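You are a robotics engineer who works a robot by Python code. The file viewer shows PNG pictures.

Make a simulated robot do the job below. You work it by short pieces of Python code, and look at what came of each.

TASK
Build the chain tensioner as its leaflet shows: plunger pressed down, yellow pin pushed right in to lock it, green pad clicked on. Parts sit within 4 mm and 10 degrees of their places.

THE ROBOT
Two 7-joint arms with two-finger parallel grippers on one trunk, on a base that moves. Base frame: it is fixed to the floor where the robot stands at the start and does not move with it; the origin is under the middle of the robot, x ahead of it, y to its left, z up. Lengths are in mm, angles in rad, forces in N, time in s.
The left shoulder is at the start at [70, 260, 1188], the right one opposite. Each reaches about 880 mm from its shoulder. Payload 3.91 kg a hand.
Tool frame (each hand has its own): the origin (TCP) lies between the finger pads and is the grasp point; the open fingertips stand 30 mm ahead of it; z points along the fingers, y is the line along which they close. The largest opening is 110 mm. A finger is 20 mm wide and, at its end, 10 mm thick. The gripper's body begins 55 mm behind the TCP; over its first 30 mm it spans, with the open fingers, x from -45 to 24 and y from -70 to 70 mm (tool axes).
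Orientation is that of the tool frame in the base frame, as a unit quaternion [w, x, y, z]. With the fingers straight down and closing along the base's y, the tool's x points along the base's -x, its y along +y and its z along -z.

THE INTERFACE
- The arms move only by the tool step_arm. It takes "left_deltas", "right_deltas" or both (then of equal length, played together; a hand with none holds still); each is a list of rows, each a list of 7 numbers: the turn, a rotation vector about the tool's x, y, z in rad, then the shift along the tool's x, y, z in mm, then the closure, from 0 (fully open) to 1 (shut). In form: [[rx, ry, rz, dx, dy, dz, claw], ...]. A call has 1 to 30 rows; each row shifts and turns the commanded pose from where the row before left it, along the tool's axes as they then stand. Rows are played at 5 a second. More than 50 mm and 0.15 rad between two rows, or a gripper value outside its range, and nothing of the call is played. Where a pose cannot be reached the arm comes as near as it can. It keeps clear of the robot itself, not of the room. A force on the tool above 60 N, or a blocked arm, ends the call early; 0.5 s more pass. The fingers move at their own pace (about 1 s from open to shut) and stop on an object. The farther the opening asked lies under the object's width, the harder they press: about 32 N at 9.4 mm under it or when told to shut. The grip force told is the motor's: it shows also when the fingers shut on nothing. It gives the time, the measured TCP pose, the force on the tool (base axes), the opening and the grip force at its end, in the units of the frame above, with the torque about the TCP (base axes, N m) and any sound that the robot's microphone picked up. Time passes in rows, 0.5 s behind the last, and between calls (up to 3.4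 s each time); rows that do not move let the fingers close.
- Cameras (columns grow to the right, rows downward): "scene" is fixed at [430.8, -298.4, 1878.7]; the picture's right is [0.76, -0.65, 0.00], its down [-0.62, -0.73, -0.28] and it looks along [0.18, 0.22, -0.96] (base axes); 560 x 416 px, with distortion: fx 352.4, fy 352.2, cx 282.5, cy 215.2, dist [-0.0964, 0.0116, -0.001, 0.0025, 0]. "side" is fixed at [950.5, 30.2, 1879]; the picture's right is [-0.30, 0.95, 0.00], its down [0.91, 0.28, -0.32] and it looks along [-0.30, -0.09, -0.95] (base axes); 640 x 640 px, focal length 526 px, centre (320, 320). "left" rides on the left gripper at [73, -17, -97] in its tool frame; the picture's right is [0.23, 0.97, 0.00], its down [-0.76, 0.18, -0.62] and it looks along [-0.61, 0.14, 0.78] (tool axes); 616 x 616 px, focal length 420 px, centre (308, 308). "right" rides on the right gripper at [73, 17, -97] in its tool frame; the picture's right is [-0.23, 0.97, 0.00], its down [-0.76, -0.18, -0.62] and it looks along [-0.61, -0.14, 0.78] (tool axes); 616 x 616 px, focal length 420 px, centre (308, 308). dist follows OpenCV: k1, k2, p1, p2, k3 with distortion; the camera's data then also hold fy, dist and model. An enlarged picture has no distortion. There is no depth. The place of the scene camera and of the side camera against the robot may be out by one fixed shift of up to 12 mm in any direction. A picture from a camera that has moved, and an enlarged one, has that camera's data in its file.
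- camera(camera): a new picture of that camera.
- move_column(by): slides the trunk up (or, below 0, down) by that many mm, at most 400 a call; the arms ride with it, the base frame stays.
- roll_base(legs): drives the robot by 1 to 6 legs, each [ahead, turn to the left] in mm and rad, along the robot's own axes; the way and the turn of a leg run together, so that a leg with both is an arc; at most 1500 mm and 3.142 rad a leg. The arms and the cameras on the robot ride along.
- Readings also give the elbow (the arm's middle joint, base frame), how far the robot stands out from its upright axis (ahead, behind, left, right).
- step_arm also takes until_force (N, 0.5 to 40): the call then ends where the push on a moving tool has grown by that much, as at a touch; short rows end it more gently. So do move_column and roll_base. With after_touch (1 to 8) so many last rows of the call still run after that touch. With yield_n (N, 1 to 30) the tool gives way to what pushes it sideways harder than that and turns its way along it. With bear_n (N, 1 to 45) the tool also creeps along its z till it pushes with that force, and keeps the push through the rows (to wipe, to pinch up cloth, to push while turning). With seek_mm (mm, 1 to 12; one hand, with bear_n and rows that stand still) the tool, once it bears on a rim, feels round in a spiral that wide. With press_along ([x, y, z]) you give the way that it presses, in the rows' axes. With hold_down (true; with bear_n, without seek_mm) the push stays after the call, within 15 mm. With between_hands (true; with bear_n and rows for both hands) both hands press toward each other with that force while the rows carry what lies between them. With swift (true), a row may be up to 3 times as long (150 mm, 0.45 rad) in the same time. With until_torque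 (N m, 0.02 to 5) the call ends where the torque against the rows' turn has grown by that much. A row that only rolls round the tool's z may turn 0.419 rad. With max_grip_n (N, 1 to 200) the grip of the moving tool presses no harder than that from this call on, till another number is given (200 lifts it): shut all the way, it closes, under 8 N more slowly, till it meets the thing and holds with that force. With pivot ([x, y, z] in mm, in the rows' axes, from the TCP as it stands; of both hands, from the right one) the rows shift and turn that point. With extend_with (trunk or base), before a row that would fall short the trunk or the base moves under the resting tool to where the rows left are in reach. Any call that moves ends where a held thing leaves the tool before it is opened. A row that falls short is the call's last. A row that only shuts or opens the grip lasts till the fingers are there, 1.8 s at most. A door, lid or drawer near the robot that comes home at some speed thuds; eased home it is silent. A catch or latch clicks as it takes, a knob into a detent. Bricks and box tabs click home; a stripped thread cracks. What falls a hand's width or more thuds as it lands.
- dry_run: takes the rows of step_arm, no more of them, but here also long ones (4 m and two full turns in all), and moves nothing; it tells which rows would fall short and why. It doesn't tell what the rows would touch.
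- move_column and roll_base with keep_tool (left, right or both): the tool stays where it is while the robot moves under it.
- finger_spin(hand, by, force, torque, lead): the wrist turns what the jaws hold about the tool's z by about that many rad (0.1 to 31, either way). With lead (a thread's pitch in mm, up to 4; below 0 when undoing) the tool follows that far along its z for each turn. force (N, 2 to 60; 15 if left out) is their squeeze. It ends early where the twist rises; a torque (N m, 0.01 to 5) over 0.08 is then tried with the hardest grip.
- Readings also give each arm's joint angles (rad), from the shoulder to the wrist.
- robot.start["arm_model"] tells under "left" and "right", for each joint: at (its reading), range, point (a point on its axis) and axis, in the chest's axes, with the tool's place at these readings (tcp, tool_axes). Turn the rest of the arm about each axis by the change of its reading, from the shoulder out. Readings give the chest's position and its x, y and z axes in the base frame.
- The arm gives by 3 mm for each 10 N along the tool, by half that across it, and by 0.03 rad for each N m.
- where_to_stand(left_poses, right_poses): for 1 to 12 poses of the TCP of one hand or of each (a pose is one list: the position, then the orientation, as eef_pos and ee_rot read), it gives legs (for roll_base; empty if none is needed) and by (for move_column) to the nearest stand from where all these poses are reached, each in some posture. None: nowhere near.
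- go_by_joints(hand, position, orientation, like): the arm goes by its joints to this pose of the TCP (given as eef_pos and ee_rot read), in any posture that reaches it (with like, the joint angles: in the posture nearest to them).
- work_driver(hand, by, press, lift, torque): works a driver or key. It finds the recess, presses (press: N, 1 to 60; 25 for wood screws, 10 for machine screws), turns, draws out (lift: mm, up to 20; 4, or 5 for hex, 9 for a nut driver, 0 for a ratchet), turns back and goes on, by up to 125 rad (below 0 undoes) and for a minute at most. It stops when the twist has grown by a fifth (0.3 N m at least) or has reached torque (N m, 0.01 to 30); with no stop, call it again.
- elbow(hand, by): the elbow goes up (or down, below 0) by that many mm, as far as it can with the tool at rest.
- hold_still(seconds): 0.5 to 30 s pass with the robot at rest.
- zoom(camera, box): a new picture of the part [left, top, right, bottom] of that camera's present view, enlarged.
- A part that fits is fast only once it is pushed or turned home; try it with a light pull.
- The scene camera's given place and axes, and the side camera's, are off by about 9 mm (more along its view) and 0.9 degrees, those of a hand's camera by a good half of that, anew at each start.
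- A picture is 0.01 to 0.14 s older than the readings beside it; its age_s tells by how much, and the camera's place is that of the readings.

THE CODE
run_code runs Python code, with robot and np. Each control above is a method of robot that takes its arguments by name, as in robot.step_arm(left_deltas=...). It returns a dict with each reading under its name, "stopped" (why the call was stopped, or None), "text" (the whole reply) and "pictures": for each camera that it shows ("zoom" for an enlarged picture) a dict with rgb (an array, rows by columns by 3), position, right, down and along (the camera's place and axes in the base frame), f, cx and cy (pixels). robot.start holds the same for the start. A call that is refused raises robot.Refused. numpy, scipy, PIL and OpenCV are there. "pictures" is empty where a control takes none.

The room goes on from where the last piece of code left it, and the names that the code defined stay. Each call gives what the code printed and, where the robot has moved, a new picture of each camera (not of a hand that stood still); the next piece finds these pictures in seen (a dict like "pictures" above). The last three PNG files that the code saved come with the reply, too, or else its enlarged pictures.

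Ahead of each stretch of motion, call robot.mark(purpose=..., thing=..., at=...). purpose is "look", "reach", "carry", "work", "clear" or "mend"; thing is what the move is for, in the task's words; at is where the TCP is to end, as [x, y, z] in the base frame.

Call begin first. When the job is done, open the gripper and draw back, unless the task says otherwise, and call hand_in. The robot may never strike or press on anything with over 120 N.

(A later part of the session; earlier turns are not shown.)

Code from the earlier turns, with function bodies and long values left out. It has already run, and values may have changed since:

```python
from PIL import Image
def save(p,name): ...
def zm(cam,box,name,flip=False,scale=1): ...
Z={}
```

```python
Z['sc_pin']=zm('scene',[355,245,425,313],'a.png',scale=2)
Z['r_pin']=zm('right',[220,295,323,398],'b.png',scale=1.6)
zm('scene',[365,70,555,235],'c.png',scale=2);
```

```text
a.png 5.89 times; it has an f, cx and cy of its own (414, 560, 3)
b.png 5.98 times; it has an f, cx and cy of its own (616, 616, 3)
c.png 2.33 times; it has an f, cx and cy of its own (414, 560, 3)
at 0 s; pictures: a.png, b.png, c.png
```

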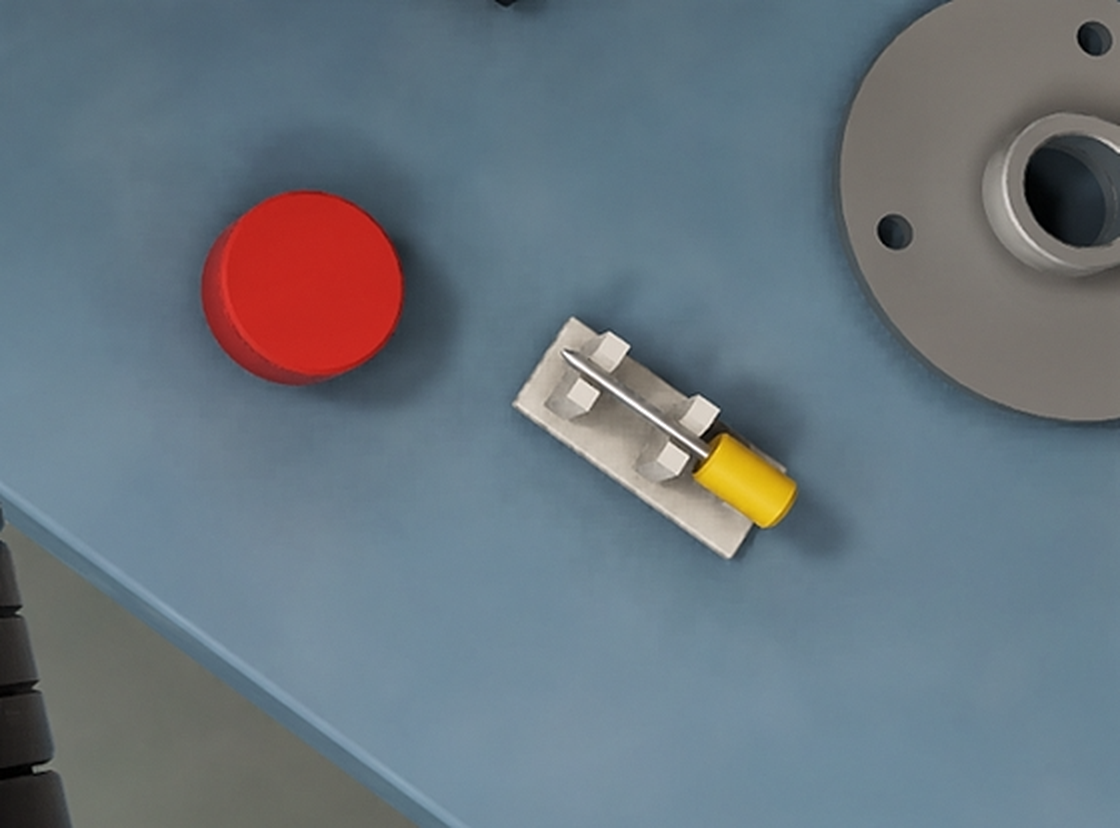

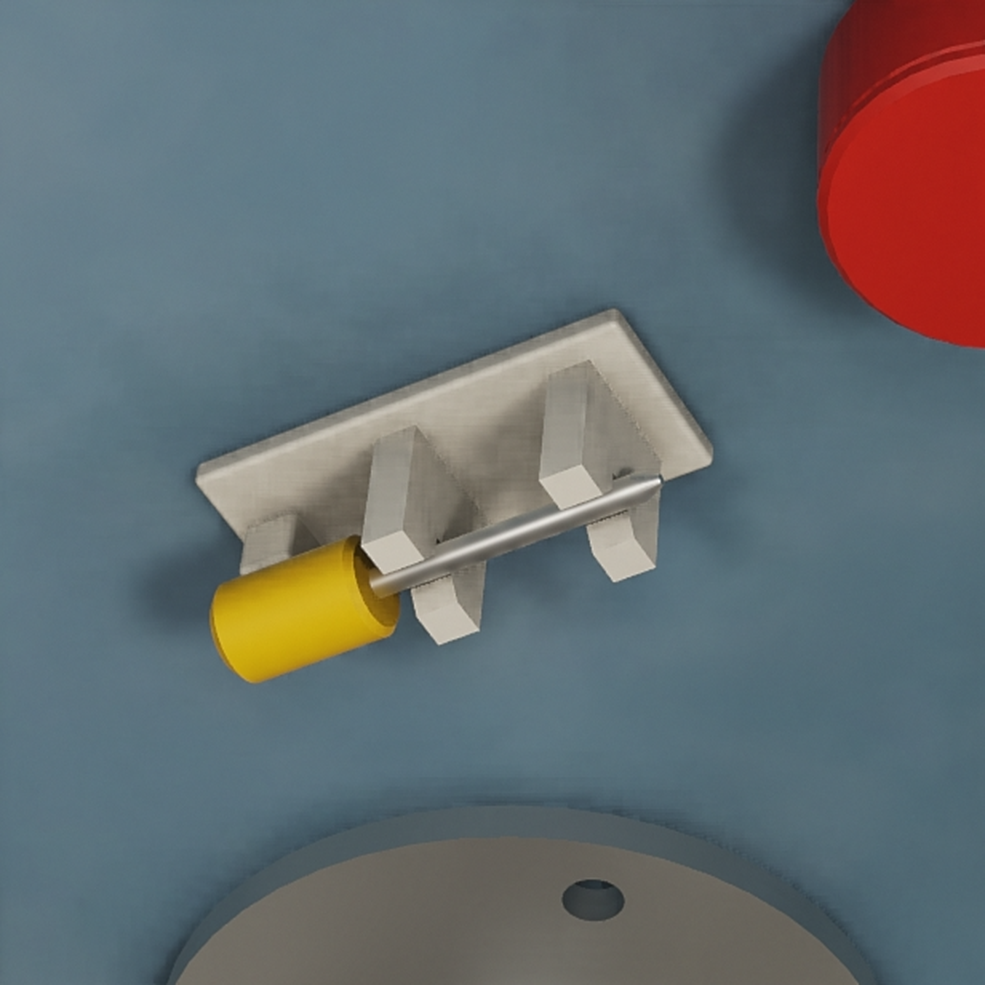

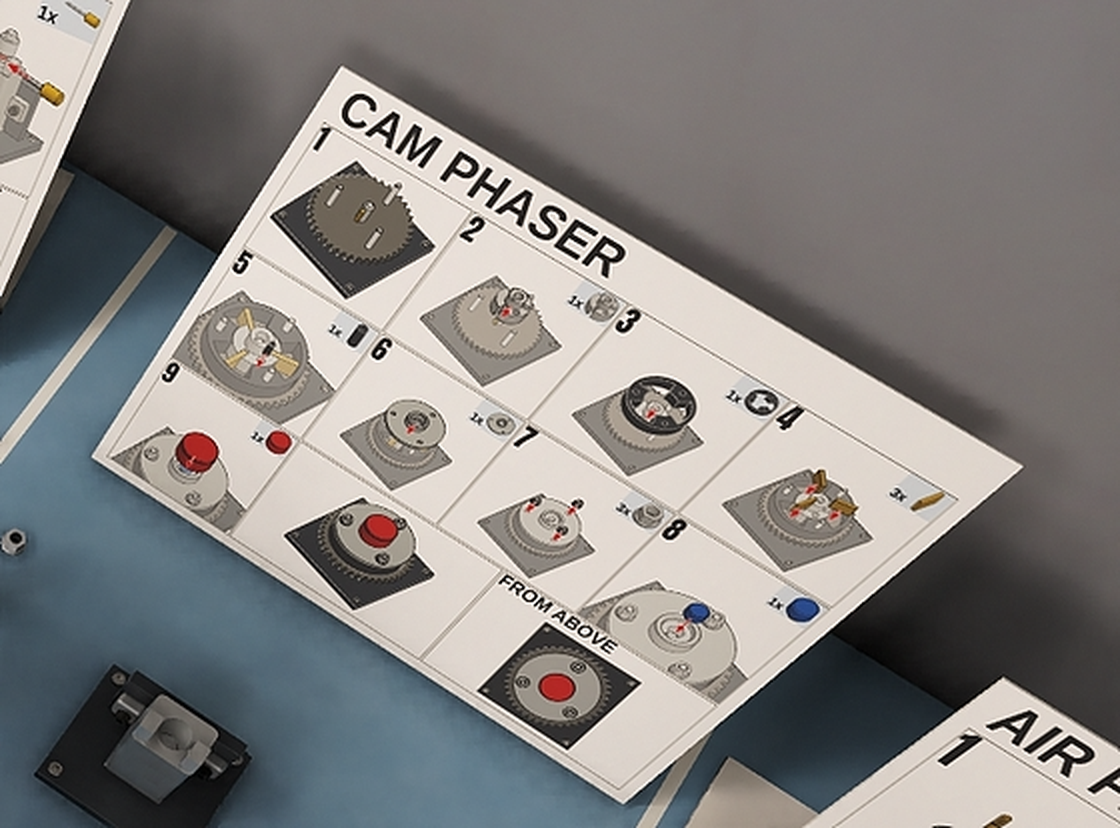

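```python
Z['l_valve']=zm('left',[380,20,490,130],'a.png',scale=1.6)
Z['l_pad']=zm('left',[215,0,335,120],'b.png',scale=1.6)
Z['si_pin']=zm('side',[90,275,196,381],'c.png',scale=1.6)
for k,p in Z.items(): print(k,{a:(np.round(v,4).tolist() if a!='rgb' else v.shape) for a,v in p.items()})
for k,p in robot.start['pictures'].items(): print(k,{a:(v if a!='rgb' else v.shape) for a,v in p.items()})
```

```text
a.png 5.60 times; it has an f, cx and cy of its own (616, 616, 3)
b.png 5.13 times; it has an f, cx and cy of its own (616, 616, 3)
c.png 6.04 times; it has an f, cx and cy of its own (640, 640, 3)
sc_body {'position': [430.8, -298.4, 1878.7], 'right': [0.7622, -0.6473, 0.0], 'down': [-0.6207, -0.7309, -0.2837], 'along': [0.1836, 0.2163, -0.9589], 'f': 2213.4, 'cx': -337.9, 'cy': 159.6, 'age_s': 0.023, 'rgb': (414, 560, 3)}
si_body {'position': [950.5, 30.2, 1879.0], 'right': [-0.2992, 0.9542, 0.0], 'down': [0.9051, 0.2838, -0.3167], 'along': [-0.3022, -0.0948, -0.9485], 'f': 3177.4, 'cx': 1147.2, 'cy': -90.6, 'age_s': 0.022, 'rgb': (640, 640, 3)}
r_body {'position': [416.9, -306.9, 1217.7], 'right': [0.2263, 0.974, -0.0003], 'down': [0.7621, -0.1769, 0.6229], 'along': [0.6067, -0.1412, -0.7824], 'f': 2352.0, 'cx': -235.2, 'cy': -11.2, 'age_s': 0.051, 'rgb': (616, 616, 3)}
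sc_pl {'position': [430.8, -298.4, 1878.7], 'right': [0.7622, -0.6473, 0.0], 'down': [-0.6207, -0.7309, -0.2837], 'along': [0.1836, 0.2163, -0.9589], 'f': 2065.5, 'cx': -58.6, 'cy': 296.4, 'age_s': 0.023, 'rgb': (414, 560, 3)}
sc_valve {'position': [430.8, -298.4, 1878.7], 'right': [0.7622, -0.6473, 0.0], 'down': [-0.6207, -0.7309, -0.2837], 'along': [0.1836, 0.2163, -0.9589], 'f': 2104.1, 'cx': 688.0, 'cy': 516.2, 'age_s': 0.023, 'rgb': (414, 560, 3)}
si_valve {'position': [950.5, 30.2, 1879.0], 'right': [-0.2992, 0.9542, 0.0], 'down': [0.9051, 0.2838, -0.3167], 'along': [-0.3022, -0.0948, -0.9485], 'f': 2806.7, 'cx': -426.7, 'cy': 213.3, 'age_s': 0.022, 'rgb': (640, 640, 3)}
sc_pin {'position': [430.8, -298.4, 1878.7], 'right': [0.7622, -0.6473, 0.0], 'down': [-0.6207, -0.7309, -0.2837], 'along': [0.1836, 0.2163, -0.9589], 'f': 2076.4, 'cx': -362.9, 'cy': -176.7, 'age_s': 0.023, 'rgb': (414, 560, 3)}
r_pin {'position': [416.9, -306.9, 1217.7], 'right': [0.2263, 0.974, -0.0003], 'down': [0.7621, -0.1769, 0.6229], 'along': [0.6067, -0.1412, -0.7824], 'f': 2511.8, 'cx': 526.3, 'cy': 77.7, 'age_s': 0.051, 'rgb': (616, 616, 3)}
l_valve {'position': [524.1, 141.2, 1304.7], 'right': [-0.2255, 0.9743, 0.0008], 'down': [0.7624, 0.176, 0.6227], 'along': [0.6066, 0.141, -0.7824], 'f': 2352.0, 'cx': -403.2, 'cy': 1612.8, 'age_s': 0.023, 'rgb': (616, 616, 3)}
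l_pad {'position': [524.1, 141.2, 1304.7], 'right': [-0.2255, 0.9743, 0.0008], 'down': [0.7624, 0.176, 0.6227], 'along': [0.6066, 0.141, -0.7824], 'f': 2156.0, 'cx': 477.4, 'cy': 1581.1, 'age_s': 0.023, 'rgb': (616, 616, 3)}
si_pin {'position': [950.5, 30.2, 1879.0], 'right': [-0.2992, 0.9542, 0.0], 'down': [0.9051, 0.2838, -0.3167], 'along': [-0.3022, -0.0948, -0.9485], 'f': 3177.4, 'cx': 1388.7, 'cy': 271.7, 'age_s': 0.022, 'rgb': (640, 640, 3)}
scene {'position': array([ 430.8, -298.4, 1878.7]), 'right': array([ 0.7622, -0.6473,  0.    ]), 'down': array([-0.6207, -0.7309, -0.2837]), 'along': array([ 0.1836,  0.2163, -0.9589]), 'f': 352.4, 'cx': 282.5, 'cy': 215.2, 'fy': 352.2, 'dist': array([-0.0964,  0.0116, -0.001 ,  0.0025,  0.    ]), 'model': 'radial', 'age_s': 0.023, 'rgb': (416, 560, 3)}
right {'position': array([ 416.9, -306.9, 1217.7]), 'right': array([ 2.263e-01,  9.740e-01, -3.000e-04]), 'down': array([ 0.7621, -0.1769,  0.6229]), 'along': array([ 0.6067, -0.1412, -0.7824]), 'f': 420.0, 'cx': 308.0, 'cy': 308.0, 'age_s': 0.051, 'rgb': (616, 616, 3)}
left {'position': array([ 524.1,  141.2, 1304.7]), 'right': array([-2.255e-01,  9.743e-01,  8.000e-04]), 'down': array([0.7624, 0.176 , 0.6227]), 'along': array([ 0.6066,  0.141 , -0.7824]), 'f': 420.0, 'cx': 308.0, 'cy': 308.0, 'age_s': 0.023, 'rgb': (616, 616, 3)}
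side {'position': array([ 950.5,   30.2, 1879. ]), 'right': array([-0.2992,  0.9542,  0.    ]), 'down': array([ 0.9051,  0.2838, -0.3167]), 'along': array([-0.3022, -0.0948, -0.9485]), 'f': 526.3, 'cx': 320.0, 'cy': 320.0, 'age_s': 0.022, 'rgb': (640, 640, 3)}
at 0 s; pictures: a.png, b.png, c.png
```

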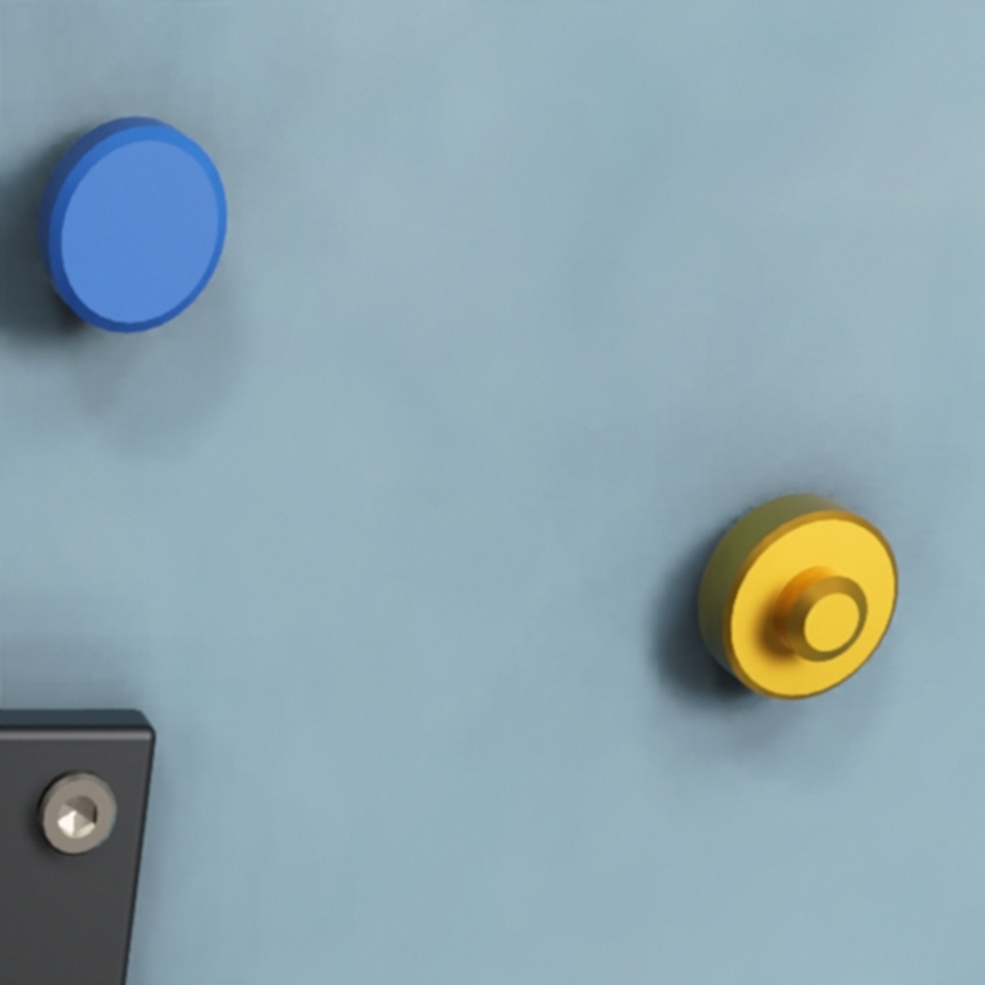

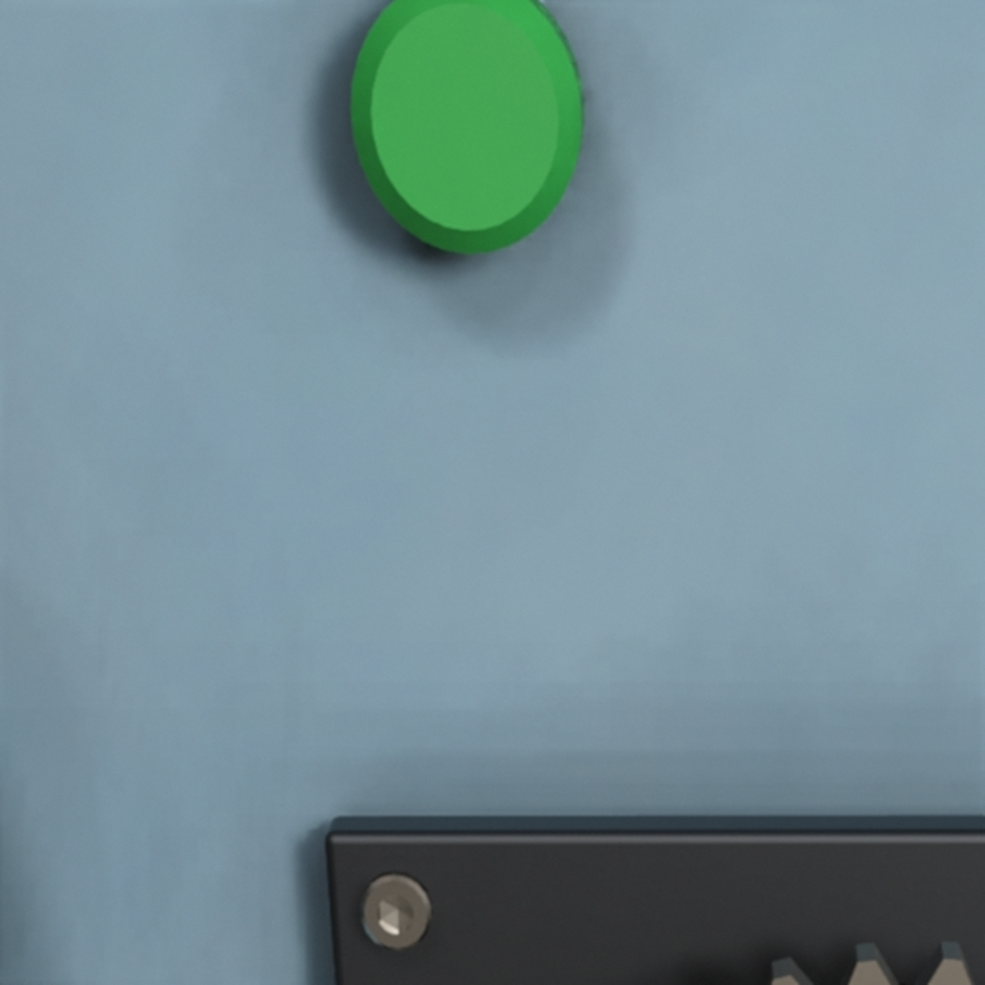

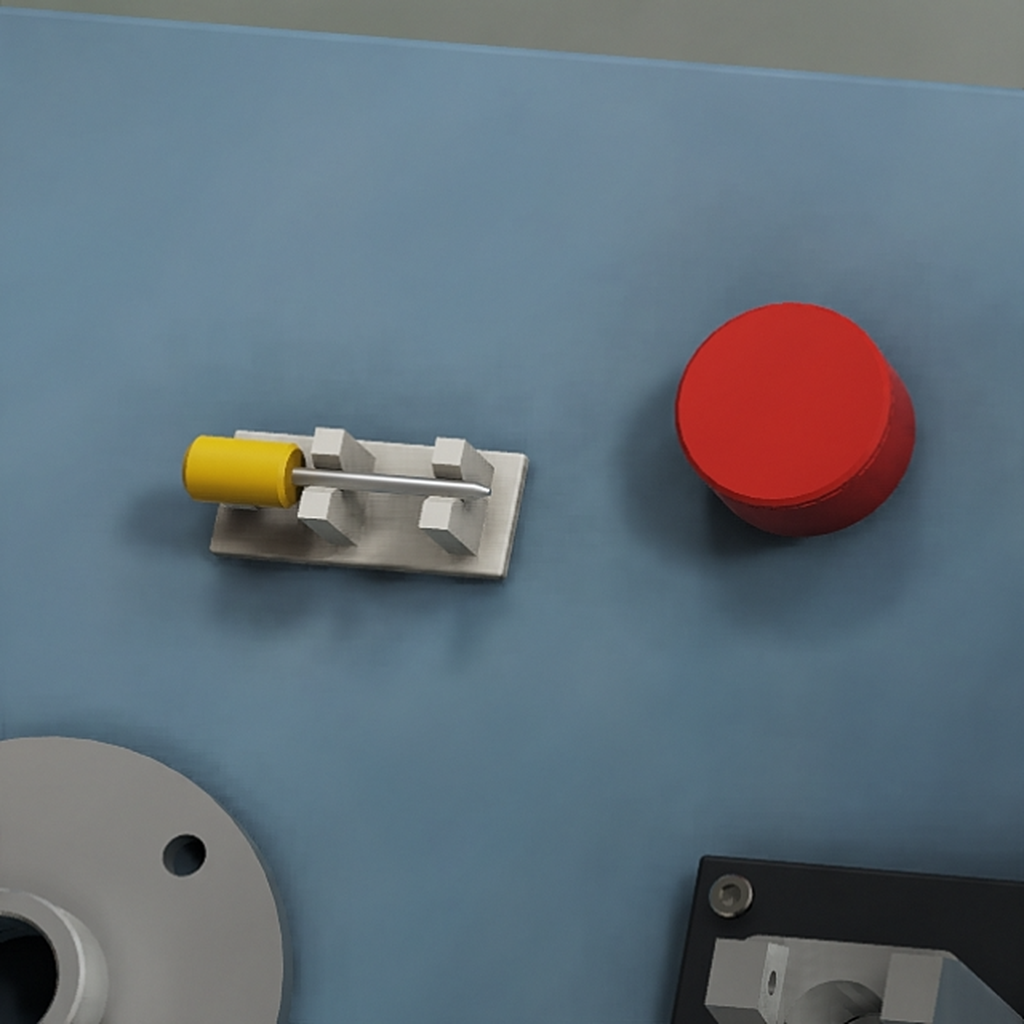

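```python
Z['si_pl']=zm('side',[210,375,316,481],'a.png',scale=1.6)
Z['r_pl']=zm('right',[480,300,583,403],'b.png',scale=1.6)
Z['l_pl']=zm('left',[10,190,140,320],'c.png',scale=1.6)
```

```text
a.png 6.04 times; it has an f, cx and cy of its own (640, 640, 3)
b.png 5.98 times; it has an f, cx and cy of its own (616, 616, 3)
c.png 4.74 times; it has an f, cx and cy of its own (616, 616, 3)
at 0 s; pictures: a.png, b.png, c.png
```

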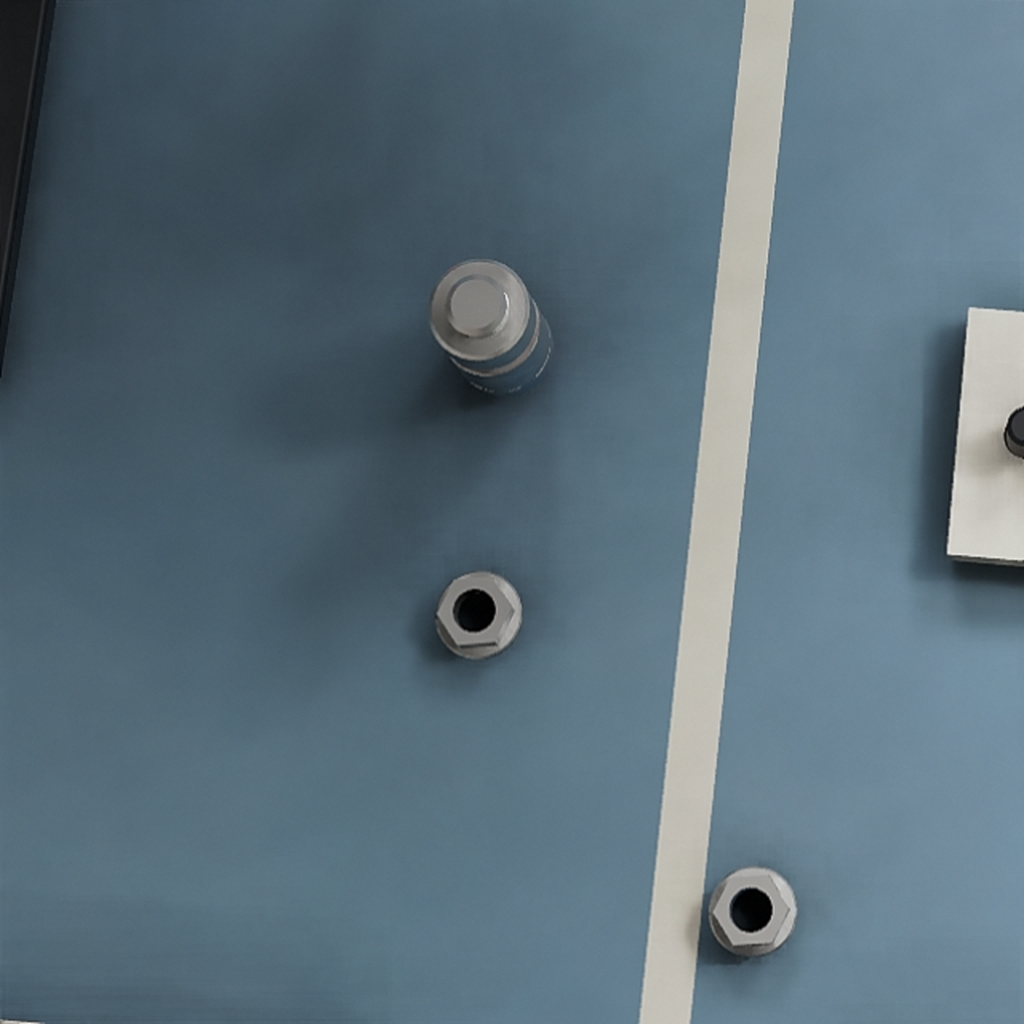

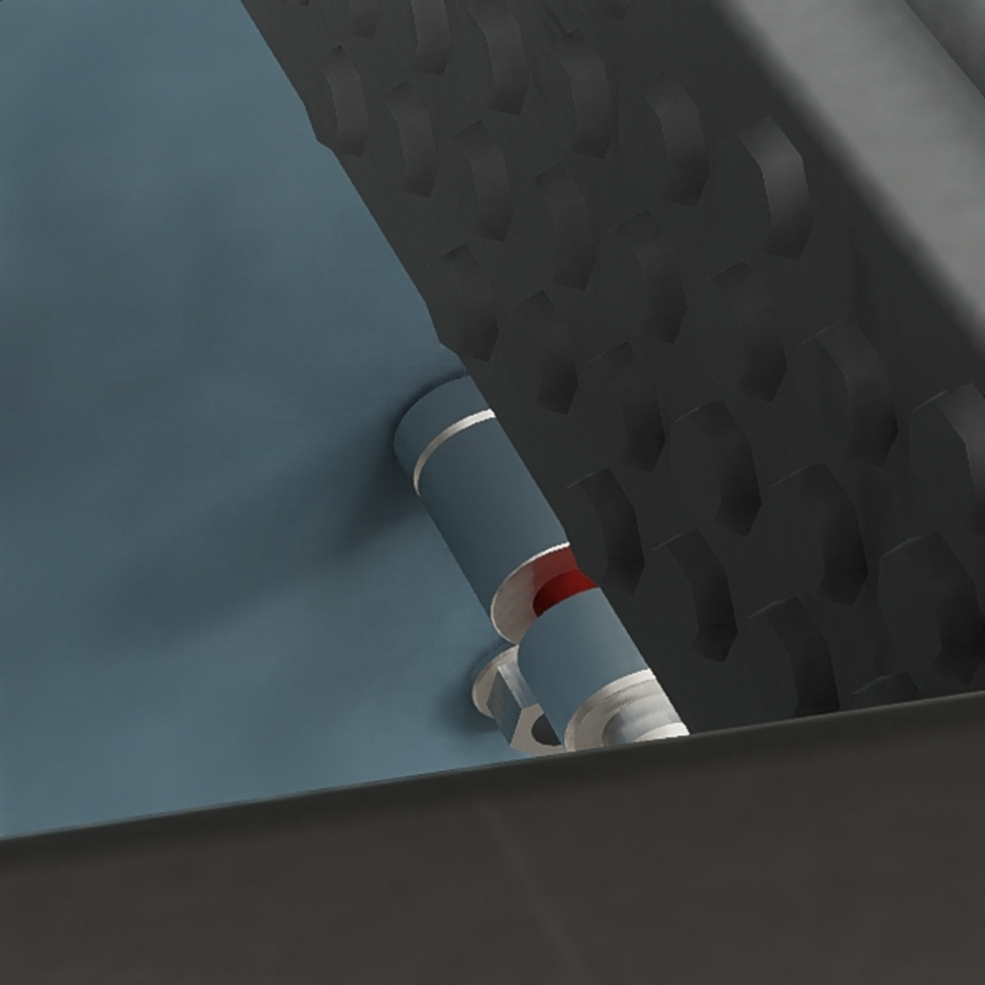

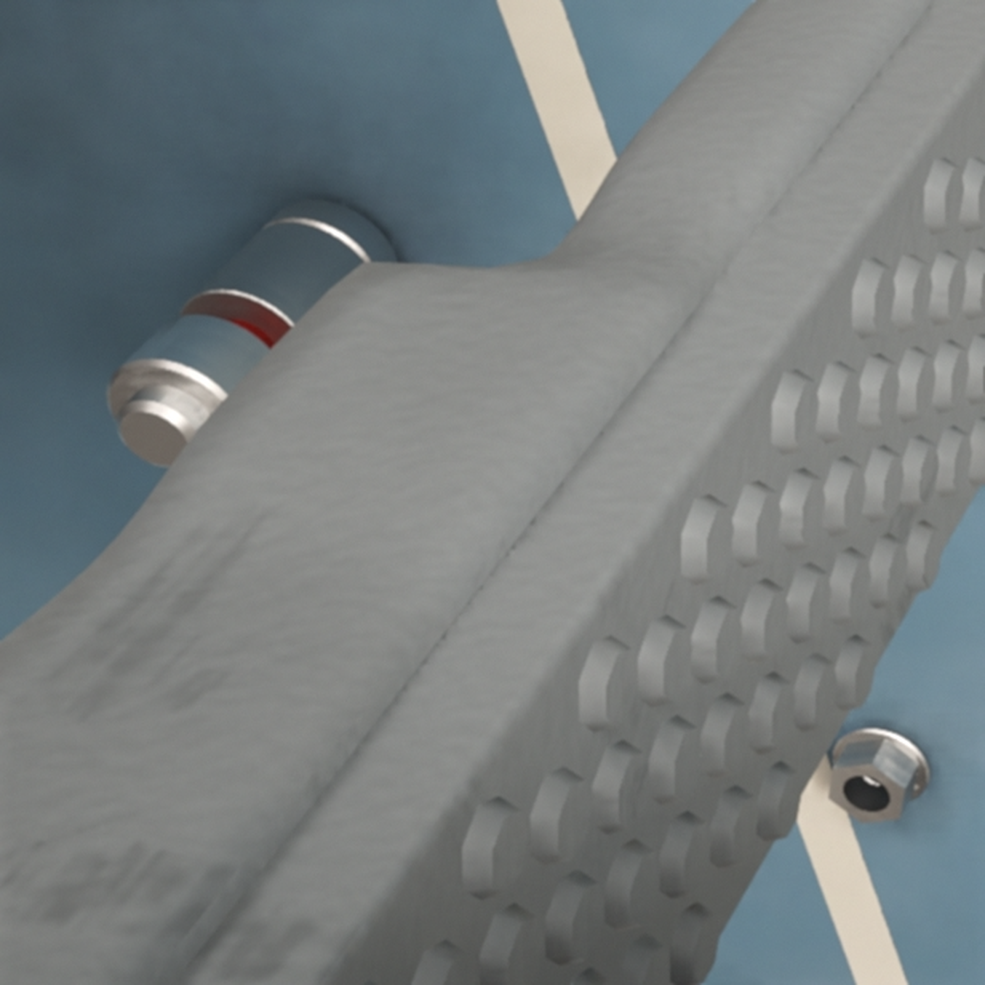

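```python
from scipy.optimize import least_squares
from scipy.spatial.transform import Rotation as Rot
np.set_printoptions(precision=3,suppress=True,linewidth=160)
CAMS=['scene','side','left','right']
def camof(k): return {'sc':'scene','si':'side','l':'left','r':'right'}[k.split('_')[0]]
SC={k:(2 if k.startswith('sc_') else 1.6) for k in Z}
OFF={c:np.zeros(6) for c in CAMS}
def campose(k,off=None):
    p=Z[k]; o=(OFF if off is None else off)[camof(k)]
    R=np.array([p['right'],p['down'],p['along']]).T
    U,_,Vt=np.linalg.svd(R); R=U@Vt
    return np.array(p['position'])+R@o[3:], R@Rot.from_rotvec(o[:3]).as_matrix()
def proj(k,X,off=None):
    C,R=campose(k,off); p=Z[k]; q=(np.asarray(X,float)-C)@R
    return np.stack([p['f']*q[...,0]/q[...,2]+p['cx'],p['f']*q[...,1]/q[...,2]+p['cy']],-1)*SC[k]
def ray(k,u,v):
    C,R=campose(k); p=Z[k]; d=R@np.array([(u/SC[k]-p['cx'])/p['f'],(v/SC[k]-p['cy'])/p['f'],1]); return C,d/np.linalg.norm(d)
def onz(k,u,v,z):
    C,d=ray(k,u,v); return C+d*(z-C[2])/d[2]
def tri(l):
    A=np.zeros((3,3));b=np.zeros(3)
    for k,u,v in l:
        C,d=ray(k,u,v); M=np.eye(3)-np.outer(d,d); A+=M;b+=M@C
    return np.linalg.solve(A,b)
OBS={
'sNR':[('sc_body',641,647),('si_body',344,315),('r_body',106,505)],
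'sNL':[('sc_body',322,426),('si_body',780,352),('r_body',726,301)],
'sFL':[('sc_body',494,185),('si_body',723,725),('r_body',871,644)],
'sFR':[('sc_body',814,402),('si_body',278,687)],
'L_fo':[('sc_body',583,266),('si_body',547,444)],
'L_fi':[('sc_body',617,290),('si_body',495,440)],
'L_ni':[('sc_body',586,332),('si_body',503,373)],
'L_no':[('sc_body',551,309),('si_body',555,377)],
'R_fi':[('sc_body',707,351),('si_body',371,429)],
'R_fo':[('sc_body',744,375),('si_body',320,426)],
'R_no':[('sc_body',713,420),('si_body',329,359)],
'R_ni':[('sc_body',677,395),('si_body',380,362)],
'plunger':[('sc_pl',641,189),('si_pl',476,304),('l_pl',154,439)],
'valve':[('sc_valve',338,111),('si_valve',928,621),('l_valve',832,622)],
'blue':[('sc_valve',481,378),('si_valve',581,447),('l_valve',140,231)],
'pad':[('sc_valve',758,691),('si_valve',98,313),('l_pad',465,116)],
'pNL':[('sc_valve',618,228),('si_valve',580,688),('l_valve',78,815)],
'pNR':[('sc_valve',993,493),('si_valve',30,642),('l_pad',396,913)],
'pintip':[('sc_pin',564,351),('si_pin',491,491),('r_pin',662,482)],
'nut2':[('si_pl',751,909),('l_pl',866,792)],
'cover':[('sc_pin',895,231),('si_pin',184,855),('r_pin',593,900)],
'post1':[('sc_pin',584,395),('si_pin',449,451),('r_pin',570,486)],
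'post2':[('sc_pin',613,347),('si_pin',434,515),('r_pin',628,560)],
'post3':[('sc_pin',673,458),('si_pin',328,441),('r_pin',393,551)],
'post4':[('sc_pin',703,410),('si_pin',313,505),('r_pin',453,623)],
}
LEVEL=[['sNR','sNL','sFL','sFR','pNL','pNR'],['L_fo','L_fi','L_ni','L_no','R_fi','R_fo','R_no','R_ni'],['post1','post2','post3','post4']]
P={}
EXTRA=[]
def bundle(verbose=True):
    global OFF
    names=[n for n in OBS if len(OBS[n])>=2]
    x0=np.concatenate([OFF[c] for c in CAMS]+[P[n] if n in P else tri(OBS[n]) for n in names])
    def unpack(x): return {c:x[6*i:6*i+6] for i,c in enumerate(CAMS)},{n:x[24+3*i:27+3*i] for i,n in enumerate(names)}
    def res(x):
        off,pts=unpack(x); r=[]
        cp={k:campose(k,off) for k in {o[0] for n in names for o in OBS[n]}}
        for n in names:
            for k,u,v in OBS[n]:
                C,R=cp[k]; p=Z[k]; q=(pts[n]-C)@R
                uv=(p['f']*q[:2]/q[2]+[p['cx'],p['cy']])*SC[k]
                s=np.hypot(1.2,0.15*p['f']*SC[k]/q[2])
                r+=list((uv-[u,v])/s)
        for c in CAMS:
            fixed=c in('scene','side')
            r+=list(off[c][:3]/(0.011 if fixed else 0.006)); r+=list(off[c][3:]/(9 if fixed else 3))
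        for g in LEVEL:
            zs=np.array([pts[n][2] for n in g]); r+=list((zs-zs.mean())/0.15)
        for f in EXTRA: r+=list(f(off,pts))
        return np.array(r)
    s=least_squares(res,x0,loss='soft_l1',x_scale='jac')
    off,pts=unpack(s.x); OFF=off; P.update(pts)
    cov=np.linalg.inv(s.jac.T@s.jac); sd=np.sqrt(np.diag(cov))
    if verbose:
        for i,c in enumerate(CAMS): print(c,np.degrees(off[c][:3]),off[c][3:],'sd',np.degrees(sd[6*i:6*i+3]),sd[6*i+3:6*i+6])
        for i,n in enumerate(names): print(n,np.round(pts[n],1),np.round(sd[24+3*i:27+3*i],1),[np.round(proj(k,pts[n])-[u,v]).astype(int).tolist() for k,u,v in OBS[n]])
bundle()
```

```text
scene [-0.022  0.218 -0.3  ] [-7.733  0.659 -3.912] sd [0.276 0.225 0.222] [4.515 5.305 5.069]
side [-0.502  0.196 -0.435] [3.516 0.992 3.116] sd [0.32  0.179 0.218] [3.818 5.846 5.75 ]
left [-0.124  0.011  0.108] [-1.129  1.792 -0.658] sd [0.303 0.201 0.21 ] [2.835 2.962 2.363]
right [ 0.325 -0.114 -0.093] [ 0.147 -1.291  0.994] sd [0.263 0.231 0.202] [2.665 2.795 2.434]
sNR [ 818.  -329.4  834.7] [4.  3.3 4.6] [[0, 0], [0, 0], [0, -1]]
sNL [ 797.3 -240.   834.7] [3.8 2.9 4.6] [[1, 0], [0, 0], [0, 0]]
sFL [ 873.1 -222.5  834.7] [4.2 3.  4.6] [[0, 0], [1, 0], [0, 0]]
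sFR [ 893.9 -312.7  834.7] [4.4 3.4 4.6] [[-2, -1], [-4, 0]]
L_fo [ 839.8 -254.7  916.4] [3.9 3.  4.1] [[-2, -1], [-2, 0]]
L_fi [ 841.9 -264.1  916.4] [4.  3.  4.1] [[0, 0], [0, 0]]
L_ni [ 829.4 -267.1  916.4] [3.9 3.  4.1] [[1, 1], [2, 0]]
L_no [ 827.1 -257.7  916.4] [3.9 3.  4.1] [[0, 0], [0, 0]]
R_fi [ 847.3 -287.5  916.4] [4.  3.1 4.1] [[-1, 0], [-1, 0]]
R_fo [ 849.7 -297.   916.4] [4.  3.1 4.1] [[-1, 0], [-1, 0]]
R_no [ 837.  -300.2  916.4] [4.  3.1 4.1] [[1, 0], [1, 0]]
R_ni [ 834.7 -290.7  916.4] [3.9 3.1 4.1] [[0, 0], [0, 0]]
plunger [ 839.2 -115.6  883.6] [3.9 2.7 4.4] [[1, 0], [1, 0], [0, 0]]
valve [577.4 322.7 841.8] [3.4 4.2 4.7] [[1, 1], [0, 0], [0, 1]]
blue [559.7 234.7 839.1] [3.2 3.6 4.7] [[-1, 0], [-1, 0], [0, 0]]
pad [561.8 115.5 837.5] [3.  3.  4.6] [[-1, 0], [0, 0], [-1, 0]]
pNL [616.6 248.9 834.7] [3.3 3.7 4.6] [[1, -1], [0, 0], [0, -1]]
pNR [646.1 121.1 834.7] [3.2 3.  4.6] [[0, -1], [0, 0], [0, -1]]
pintip [ 753.6 -409.5  842.9] [3.8 3.6 4.6] [[-1, 0], [-2, 0], [1, 0]]
nut2 [929.2 -31.6 831.2] [4.5 3.  4.8] [[-1, 0], [1, 0]]
cover [ 844.4 -444.1  828.6] [4.3 4.  4.8] [[0, 0], [0, 0], [0, 0]]
post1 [ 748.7 -420.   846.3] [3.8 3.7 4.5] [[0, 0], [-1, -1], [1, 0]]
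post2 [ 762.7 -416.4  846.4] [3.8 3.7 4.5] [[0, 0], [2, 0], [-1, 0]]
post3 [ 754.5 -445.1  846.3] [3.8 3.9 4.5] [[0, 0], [0, 0], [1, 0]]
post4 [ 768.6 -441.6  846.4] [3.9 3.9 4.5] [[0, 0], [2, 1], [-2, 0]]
at 0 s; pictures: none, as the robot has not moved
```

```python
def zat(k,u,v,xy):
    C,d=ray(k,u,v); t=((np.array(xy[:2])-C[:2])@d[:2])/(d[:2]@d[:2]); return C+d*t
def onplane(k,u,v,p0,n):
    C,d=ray(k,u,v); return C+d*((np.array(p0)-C)@n)/(d@n)
ey=(P['sNL']-P['sNR']); ey[2]=0; ey/=np.linalg.norm(ey); ex=np.array([ey[1],-ey[0],0]); ez=np.array([0,0,1.])
print('ex',ex,np.degrees(np.arctan2(ex[1],ex[0])))
# plate corners
c=tri([('r_body',766,228),('si_body',830,320),('sc_body',267,441)]); print('plate top',c, 'bottom',zat('r_body',752,182,c))
# body top
print('lug foot',zat('si_body',388,452,P['R_fi']),zat('si_body',560,467,P['L_fo']),zat('sc_body',691,443,P['R_no']),zat('sc_body',568,357,P['L_ni']))
h=onplane('si_body',386,403,P['R_fi'],ey); print('hole inner face',h,(h-P['R_ni'])@ex,(h-P['R_fi'])@ex)
def circ(pts):
    pts=np.array(pts)[:,:2]; A=np.c_[2*pts,np.ones(len(pts))]; s=np.linalg.lstsq(A,(pts**2).sum(1),rcond=None)[0]; r=np.sqrt(s[2]+s[0]**2+s[1]**2); return s[:2],2*r,np.round(np.linalg.norm(pts-s[:2],axis=1)-r,2)
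zt=903.5
print('bore',circ([onz('si_body',u,v,zt) for u,v in [(452,400),(397,452),(447,507),(503,455),(412,493),(487,492),(415,412)]]))
print('bore',circ([onz('sc_body',u,v,zt) for u,v in [(645,289),(692,335),(652,379),(612,305),(680,304),(680,367)]]))
print('plunger',circ([onz('si_pl',u,v,877) for u,v in [(430,312),(482,260),(530,312),(480,361)]]))
print('plunger stub',circ([onz('si_pl',u,v,882) for u,v in [(446,306),(478,275),(508,306),(477,337)]]))
print('valve',circ([onz('l_valve',u,v,832) for u,v in [(724,625),(898,580),(830,510),(790,699)]]))
print('valve stub',circ([onz('l_valve',u,v,840) for u,v in [(789,625),(868,610),(835,576),(820,661)]]))
print('pad',circ([onz('l_pad',u,v,835) for u,v in [(351,105),(583,115),(470,254)]]))
print('valve shoulder',tri([('l_valve',813,606),('sc_valve',344,124),('si_valve',919,631)]))
print('pin knob ends',tri([('sc_pin',710,457),('si_pin',293,475),('r_pin',372,587)]),tri([('sc_pin',781,505),('si_pin',193,468),('r_pin',238,633)]))
print('pin stand',tri([('sc_pin',730,559),('si_pin',237,432),('r_pin',197,480)]))
```

```text
ex [0.974 0.225 0.   ] 12.993138772261974
plate top [ 786.675 -233.549  831.553] bottom [ 786.654 -233.44   823.381]
lug foot [ 848.662 -287.937  900.032] [ 841.153 -255.205  899.654] [ 836.978 -300.762  897.763] [ 829.429 -267.829  898.62 ]
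hole inner face [ 840.882 -288.972  909.283] 6.4415279511652175 -6.550677152504822
bore (array([ 845.472, -275.292]), np.float64(21.053751246446787), array([-0.16, -0.23,  0.07, -0.3 , -0.18,  0.35,  0.43]))
bore (array([ 845.439, -275.802]), np.float64(21.164889172326678), array([ 0.2 , -0.34,  0.27, -0.28,  0.24, -0.11]))
plunger (array([ 839.44, -115.65]), np.float64(19.6635005720691), array([-0.04,  0.04, -0.04,  0.04]))
plunger stub (array([ 839.366, -115.76 ]), np.float64(12.072186333258527), array([ 0., -0.,  0., -0.]))
valve (array([577.493, 323.294]), np.float64(19.32380848167586), array([-0.03, -0.03,  0.03,  0.03]))
valve stub (array([577.368, 322.737]), np.float64(8.62249155021934), array([ 0.,  0., -0., -0.]))
pad (array([561.914, 115.61 ]), np.float64(25.983884773734523), array([ 0., -0., -0.]))
valve shoulder [577.506 323.347 833.378]
pin knob ends [ 763.084 -451.02   842.758] [ 768.074 -471.126  842.43 ]
pin stand [ 754.648 -474.496  825.62 ]
at 0 s; pictures: none, as the robot has not moved
```

```python
S=robot.start
for k,c in (('r_0','right'),('si_0','side'),('l_0','left')): Z[k]=S['pictures'][c]; SC[k]=1
def tf(p): return np.round([p@ex,p@ey,p[2]],1)
print('legs',onz('r_0',436,50,0),onz('r_0',106,224,0),tf(onz('r_0',436,50,0)),tf(onz('r_0',106,224,0)))
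print('edge',[tf(onz('si_0',u,v,823)) for u,v in [(0,268),(300,293),(640,321)]])
print('cabinet',onz('si_0',75,172,0),onz('si_0',118,30,100))
print('base front',onz('si_0',380,290,150),onz('si_0',308,240,150))
print('chest',onz('si_0',343,62,1100),onz('si_0',500,100,1100))
print('leaflet tops',tri([('si_0',215,598)]+[('sc_body',0,0)]) if 0 else '')
def Rtool(xdir,tilt=0):
    # fingers down, tool x along xdir; tilt leans the wrist toward xdir
    x=np.array(xdir,float); x/=np.linalg.norm(x); z=np.array([0,0,-1.]); y=np.cross(z,x)
    c,s=np.cos(tilt),np.sin(tilt); z2=z*c-x*s; x2=np.cross(y,z2); return np.array([x2,y,z2]).T
def quat(R): q=Rot.from_matrix(R).as_quat(); return [q[3],q[0],q[1],q[2]]
def Rq(q): return Rot.from_quat([q[1],q[2],q[3],q[0]]).as_matrix()
def pose(tip,R): return list(np.array(tip)-30*R[:,2])+quat(R)
B=np.array([845.5,-275.5,902])
RL=Rtool(ey); RLt=Rtool(ey,np.radians(15)); RR=Rtool(-ey,np.radians(40))
lp=[pose([577.4,323,834],RL),pose(B+[0,0,1],RL),pose(B+[0,0,60],RL),pose([839,-115.6,865],RLt),pose(B+[0,0,80],RLt),pose(B+[0,0,15],RLt),pose([562,115.5,826],RL)]
rp=[pose([765,-459,836],RR),pose(B-ey*85+[0,0,0],RR),pose(B-ey*30,RR)]
print(robot.where_to_stand(left_poses=lp,right_poses=rp)['text'])
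AM=S['arm_model']
def fk(h,q,full=False):
    m=AM[h]; R=np.eye(3); t=np.zeros(3); pts=[]
    for i in range(7):
        a=np.array(m['axis'][i]); p=np.array(m['point'][i]); pts.append(R@p+t)
        Ri=Rot.from_rotvec(a/np.linalg.norm(a)*(q[i]-m['at'][i])).as_matrix()
        t=R@(p-Ri@p)+t; R=R@Ri
    out=(R@np.array(m['tcp'])+t, R@np.array(m['tool_axes']).T)
    return out+(pts,) if full else out
def ik(h,ps,base,q0=None):
    x,y,th,zc=base; Rb=Rot.from_rotvec([0,0,th]).as_matrix(); p=Rb.T@(np.array(ps[:3])-[x,y,zc]); R=Rb.T@Rq(ps[3:])
    rg=np.array(AM[h]['range']); mid=rg.mean(1); half=(rg[:,1]-rg[:,0])/2
    q0=np.clip(AM[h]['at'] if q0 is None else q0,rg[:,0]+.02,rg[:,1]-.02)
    def r(q):
        a,b=fk(h,q); return np.r_[a-p,300*Rot.from_matrix(b@R.T).as_rotvec(),1.0*((q-mid)/half)**5]
    s=least_squares(r,q0,bounds=(rg[:,0],rg[:,1]),max_nfev=80); return s.x,np.linalg.norm(s.fun[:6]),np.min(half-abs(s.x-mid))
for base in [(230,-200,0.0,1188),(250,-250,0.1,1188),(230,-200,0.0,1300),(230,-150,-0.2,1250)]:
    print(base)
    for h,l in (('left',lp),('right',rp)):
        for ps in l:
            q,e,m=ik(h,ps,base); print('  ',h,np.round(q,2),round(e,1),round(m,2),np.round(fk(h,q,True)[2][3]))
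```

```text
legs [625.429 -32.616   0.   ] [  871.67  -1077.185     0.   ] [ 602.1 -172.4    0. ] [  607.2 -1245.6     0. ]
edge [array([ 533. , -903.2,  823. ]), array([ 535.2, -250.9,  823. ]), array([536.9, 469.4, 823. ])]
cabinet [   67.093 -1295.429     0.   ] [ -585.195 -1361.031   100.   ]
base front [243.452  38.973 150.   ] [ 136.699 -262.32   150.   ]
chest [ 219.625 -151.16  1100.   ] [ 213.709  142.004 1100.   ]
leaflet tops 
legs: [[0.0, -0.785], [424.3, 0.0], [0.0, 0.785]]
by: 0.0
(230, -200, 0.0, 1188)
   left [ 1.79  1.44 -2.05  2.04 -1.32 -0.09  0.81] 0.0 0.14 [149. 631.   3.]
   left [ 1.82 -0.4  -2.38  0.82 -0.95  0.76  1.61] 12.2 0.0 [405.  93.  63.]
   left [ 1.96 -0.4  -2.42  0.87 -0.87  0.88  1.69] 11.7 0.0 [393.  94. 108.]
   left [ 1.66  0.27 -1.89  1.37 -1.04  0.2   1.37] 0.0 0.43 [442. 334.  22.]
   left [ 1.88 -0.15 -1.96  1.02 -1.06  0.52  1.53] 0.0 0.25 [426. 175. 101.]
   left [ 1.74 -0.15 -1.93  1.   -1.06  0.38  1.48] 0.0 0.26 [436. 177.  52.]
   left [ 1.73  0.86 -2.17  2.46 -1.18 -0.28  1.73] 0.0 0.06 [335. 531.  26.]
   right [ 1.45  0.81 -1.78  1.4  -0.98  0.61  0.46] 0.0 0.49 [ 351. -512.  -39.]
   right [ 1.61  0.43 -1.89  0.99 -0.99  0.83  0.54] 0.0 0.48 [ 427. -389.    3.]
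   right [ 1.58  0.4  -1.81  1.1  -0.96  0.71  0.66] 0.0 0.51 [ 430. -378.   -4.]
(250, -250, 0.1, 1188)
   left [ 1.8   1.36 -2.08  1.89 -1.29 -0.04  0.64] 0.0 0.18 [176. 625.  10.]
   left [ 1.8  -0.4  -2.22  0.83 -1.11  0.64  1.44] 6.0 0.0 [404.  90.  59.]
   left [ 1.95 -0.4  -2.28  0.89 -1.04  0.79  1.52] 5.8 0.0 [392.  91. 106.]
   left [ 1.66  0.26 -1.9   1.38 -1.04  0.22  1.3 ] 0.0 0.43 [442. 329.  23.]
   left [ 1.89 -0.13 -1.93  1.13 -1.05  0.49  1.51] 0.0 0.27 [426. 181. 107.]
   left [ 1.75 -0.13 -1.9   1.1  -1.05  0.36  1.46] 0.0 0.27 [437. 182.  56.]
   left [ 1.73  0.92 -2.14  2.39 -1.19 -0.24  1.52] 0.0 0.12 [318. 546.  24.]
   right [ 1.36  0.96 -1.66  1.67 -0.93  0.44  0.63] 0.0 0.53 [ 306. -553.  -52.]
   right [ 1.56  0.61 -1.75  1.32 -0.95  0.6   0.73] 0.0 0.52 [ 397. -453.   -7.]
   right [ 1.54  0.55 -1.7   1.37 -0.92  0.51  0.84] 0.0 0.54 [ 409. -430.  -15.]
(230, -200, 0.0, 1300)
   left [ 1.12  1.35 -1.69  1.84 -1.06 -0.24  0.67] 0.0 0.41 [171. 622. -52.]
   left [ 1.58 -0.4  -2.38  0.7  -0.93  0.58  1.54] 21.0 0.0 [410.  93. -20.]
   left [ 1.7  -0.4  -2.36  0.76 -0.96  0.66  1.57] 15.0 0.0 [409.  92.  23.]
   left [ 1.39  0.24 -1.8   1.17 -1.01  0.05  1.17] 0.0 0.45 [438. 320. -73.]
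   left [ 1.63 -0.15 -1.9   0.94 -1.06  0.3   1.42] 0.0 0.25 [439. 174.  14.]
   left [ 1.48 -0.18 -1.87  0.81 -1.05  0.21  1.29] 0.0 0.22 [434. 163. -40.]
   left [ 1.29  0.88 -2.    2.2  -1.13 -0.51  1.47] 0.0 0.32 [320. 533. -84.]
   right [ 1.22  0.69 -1.73  1.12 -0.94  0.6   0.26] 0.0 0.52 [ 361. -476. -113.]
   right [ 1.39  0.31 -1.9   0.7  -0.96  0.85  0.35] 0.0 0.5 [ 432. -346.  -75.]
   right [ 1.37  0.3  -1.79  0.84 -0.95  0.69  0.46] 0.0 0.52 [ 432. -342.  -80.]
(230, -150, -0.2, 1250)
   left [ 0.34  1.65 -0.98  2.16 -0.98 -0.27  0.88] 0.0 0.35 [ 84. 639.  11.]
   left [ 1.63 -0.28 -2.21  0.7  -1.16  0.53  1.5 ] 0.0 0.12 [427. 132.   4.]
   left [ 1.77 -0.26 -2.22  0.8  -1.17  0.61  1.55] 0.0 0.14 [426. 139.  52.]
   left [ 1.51  0.46 -1.83  1.5  -1.02 -0.01  1.46] 0.0 0.45 [421. 402. -30.]
   left [ 1.76  0.05 -1.91  1.21 -1.05  0.28  1.66] 0.0 0.41 [444. 250.  61.]
   left [ 1.61  0.04 -1.88  1.14 -1.05  0.17  1.58] 0.0 0.42 [449. 247.   7.]
   left [ 1.46  0.92 -2.17  2.49 -1.17 -0.57  1.9 ] 0.0 0.03 [317. 545. -45.]
   right [ 1.4   0.38 -1.99  0.81 -1.02  0.9   0.14] 0.0 0.45 [ 425. -372.  -74.]
   right [ 1.48  0.02 -2.39  0.44 -0.44  1.31  0.76] 0.0 0.17 [ 445. -246.  -57.]
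   right [ 1.5  -0.01 -2.21  0.55 -0.73  1.13  0.58] 0.0 0.36 [ 445. -230.  -46.]
at 0 s; pictures: scene, side
```

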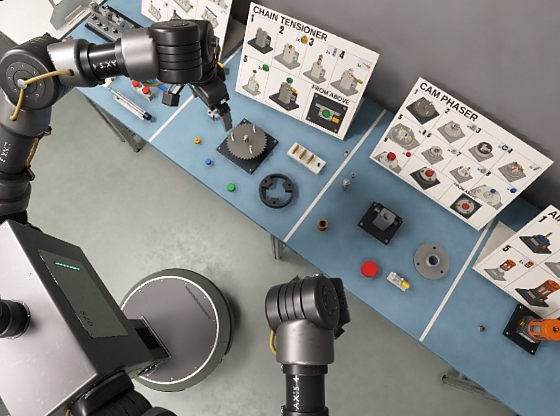

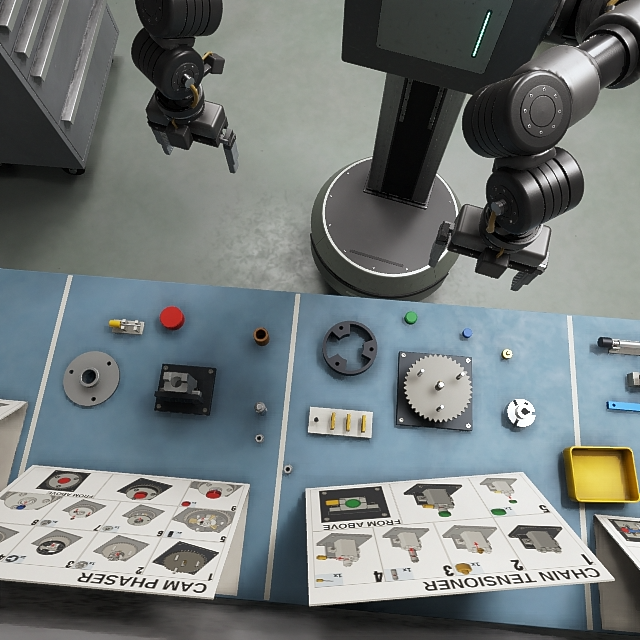

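```python
POSE={}
last=S
def shot(k,box,name=None,scale=None):
    cam=camof(k); scale=scale or (2 if cam=='scene' else 1.6)
    z=robot.zoom(camera=cam,box=[int(round(b)) for b in box]); p=z['pictures']['zoom']; Z[k]=p
    im=Image.fromarray(p['rgb'].astype(np.uint8)); w=int(im.width*scale); SC[k]=w/im.width
    if cam in('left','right'): POSE[k]=(np.array(last[cam+'_eef_pos']),Rq(last[cam+'_ee_rot']),last[cam+'_finger_gap'])
    if name: im.resize((w,int(im.height*scale)),Image.LANCZOS).save(name)
    return p
for k in Z:
    if camof(k) in('left','right'):
        c=camof(k); POSE[k]=(np.array(S[c+'_eef_pos']),Rq(S[c+'_ee_rot']),S[c+'_finger_gap'])
        if SC[k]==1.6: SC[k]=985/616
shot('l_f0a',[20,170,190,340],'a.png'); shot('l_f0b',[420,240,590,410],'b.png')
shot('r_f0a',[30,250,200,420]); shot('r_f0b',[450,175,620,345],'c.png')
for base in [(300,-300,0.0,1188),(300,-330,0.1,1188),(320,-340,0.227,1188),(320,-340,0.0,1188)]:
    print(base)
    for h,l in (('left',lp[1:]),('right',rp)):
        for ps in l:
            q,e,m=ik(h,ps,base); print('  ',h,np.round(q,2),round(e,1),round(m,2),np.round(fk(h,q,True)[2][3]))
print('leaflet feet',tf(onz('si_0',250,484,826)),tf(onz('si_0',33,465,826)),tf(onz('si_0',305,488,826)))
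print(S['left_eef_pos'],S['left_ee_rot'])
```

```text
Traceback (most recent call last):
  File "code12", line 16, in <module>
    shot('r_f0a',[30,250,200,420]); shot('r_f0b',[450,175,620,345],'c.png')
                                    ~~~~^^^^^^^^^^^^^^^^^^^^^^^^^^^^^^^^^^^
  File "code12", line 6, in shot
    z=robot.zoom(camera=cam,box=[int(round(b)) for b in box]); p=z['pictures']['zoom']; Z[k]=p
Refused: 620 is not a number from 0 to 616
at 0 s; pictures: a.png, b.png
```

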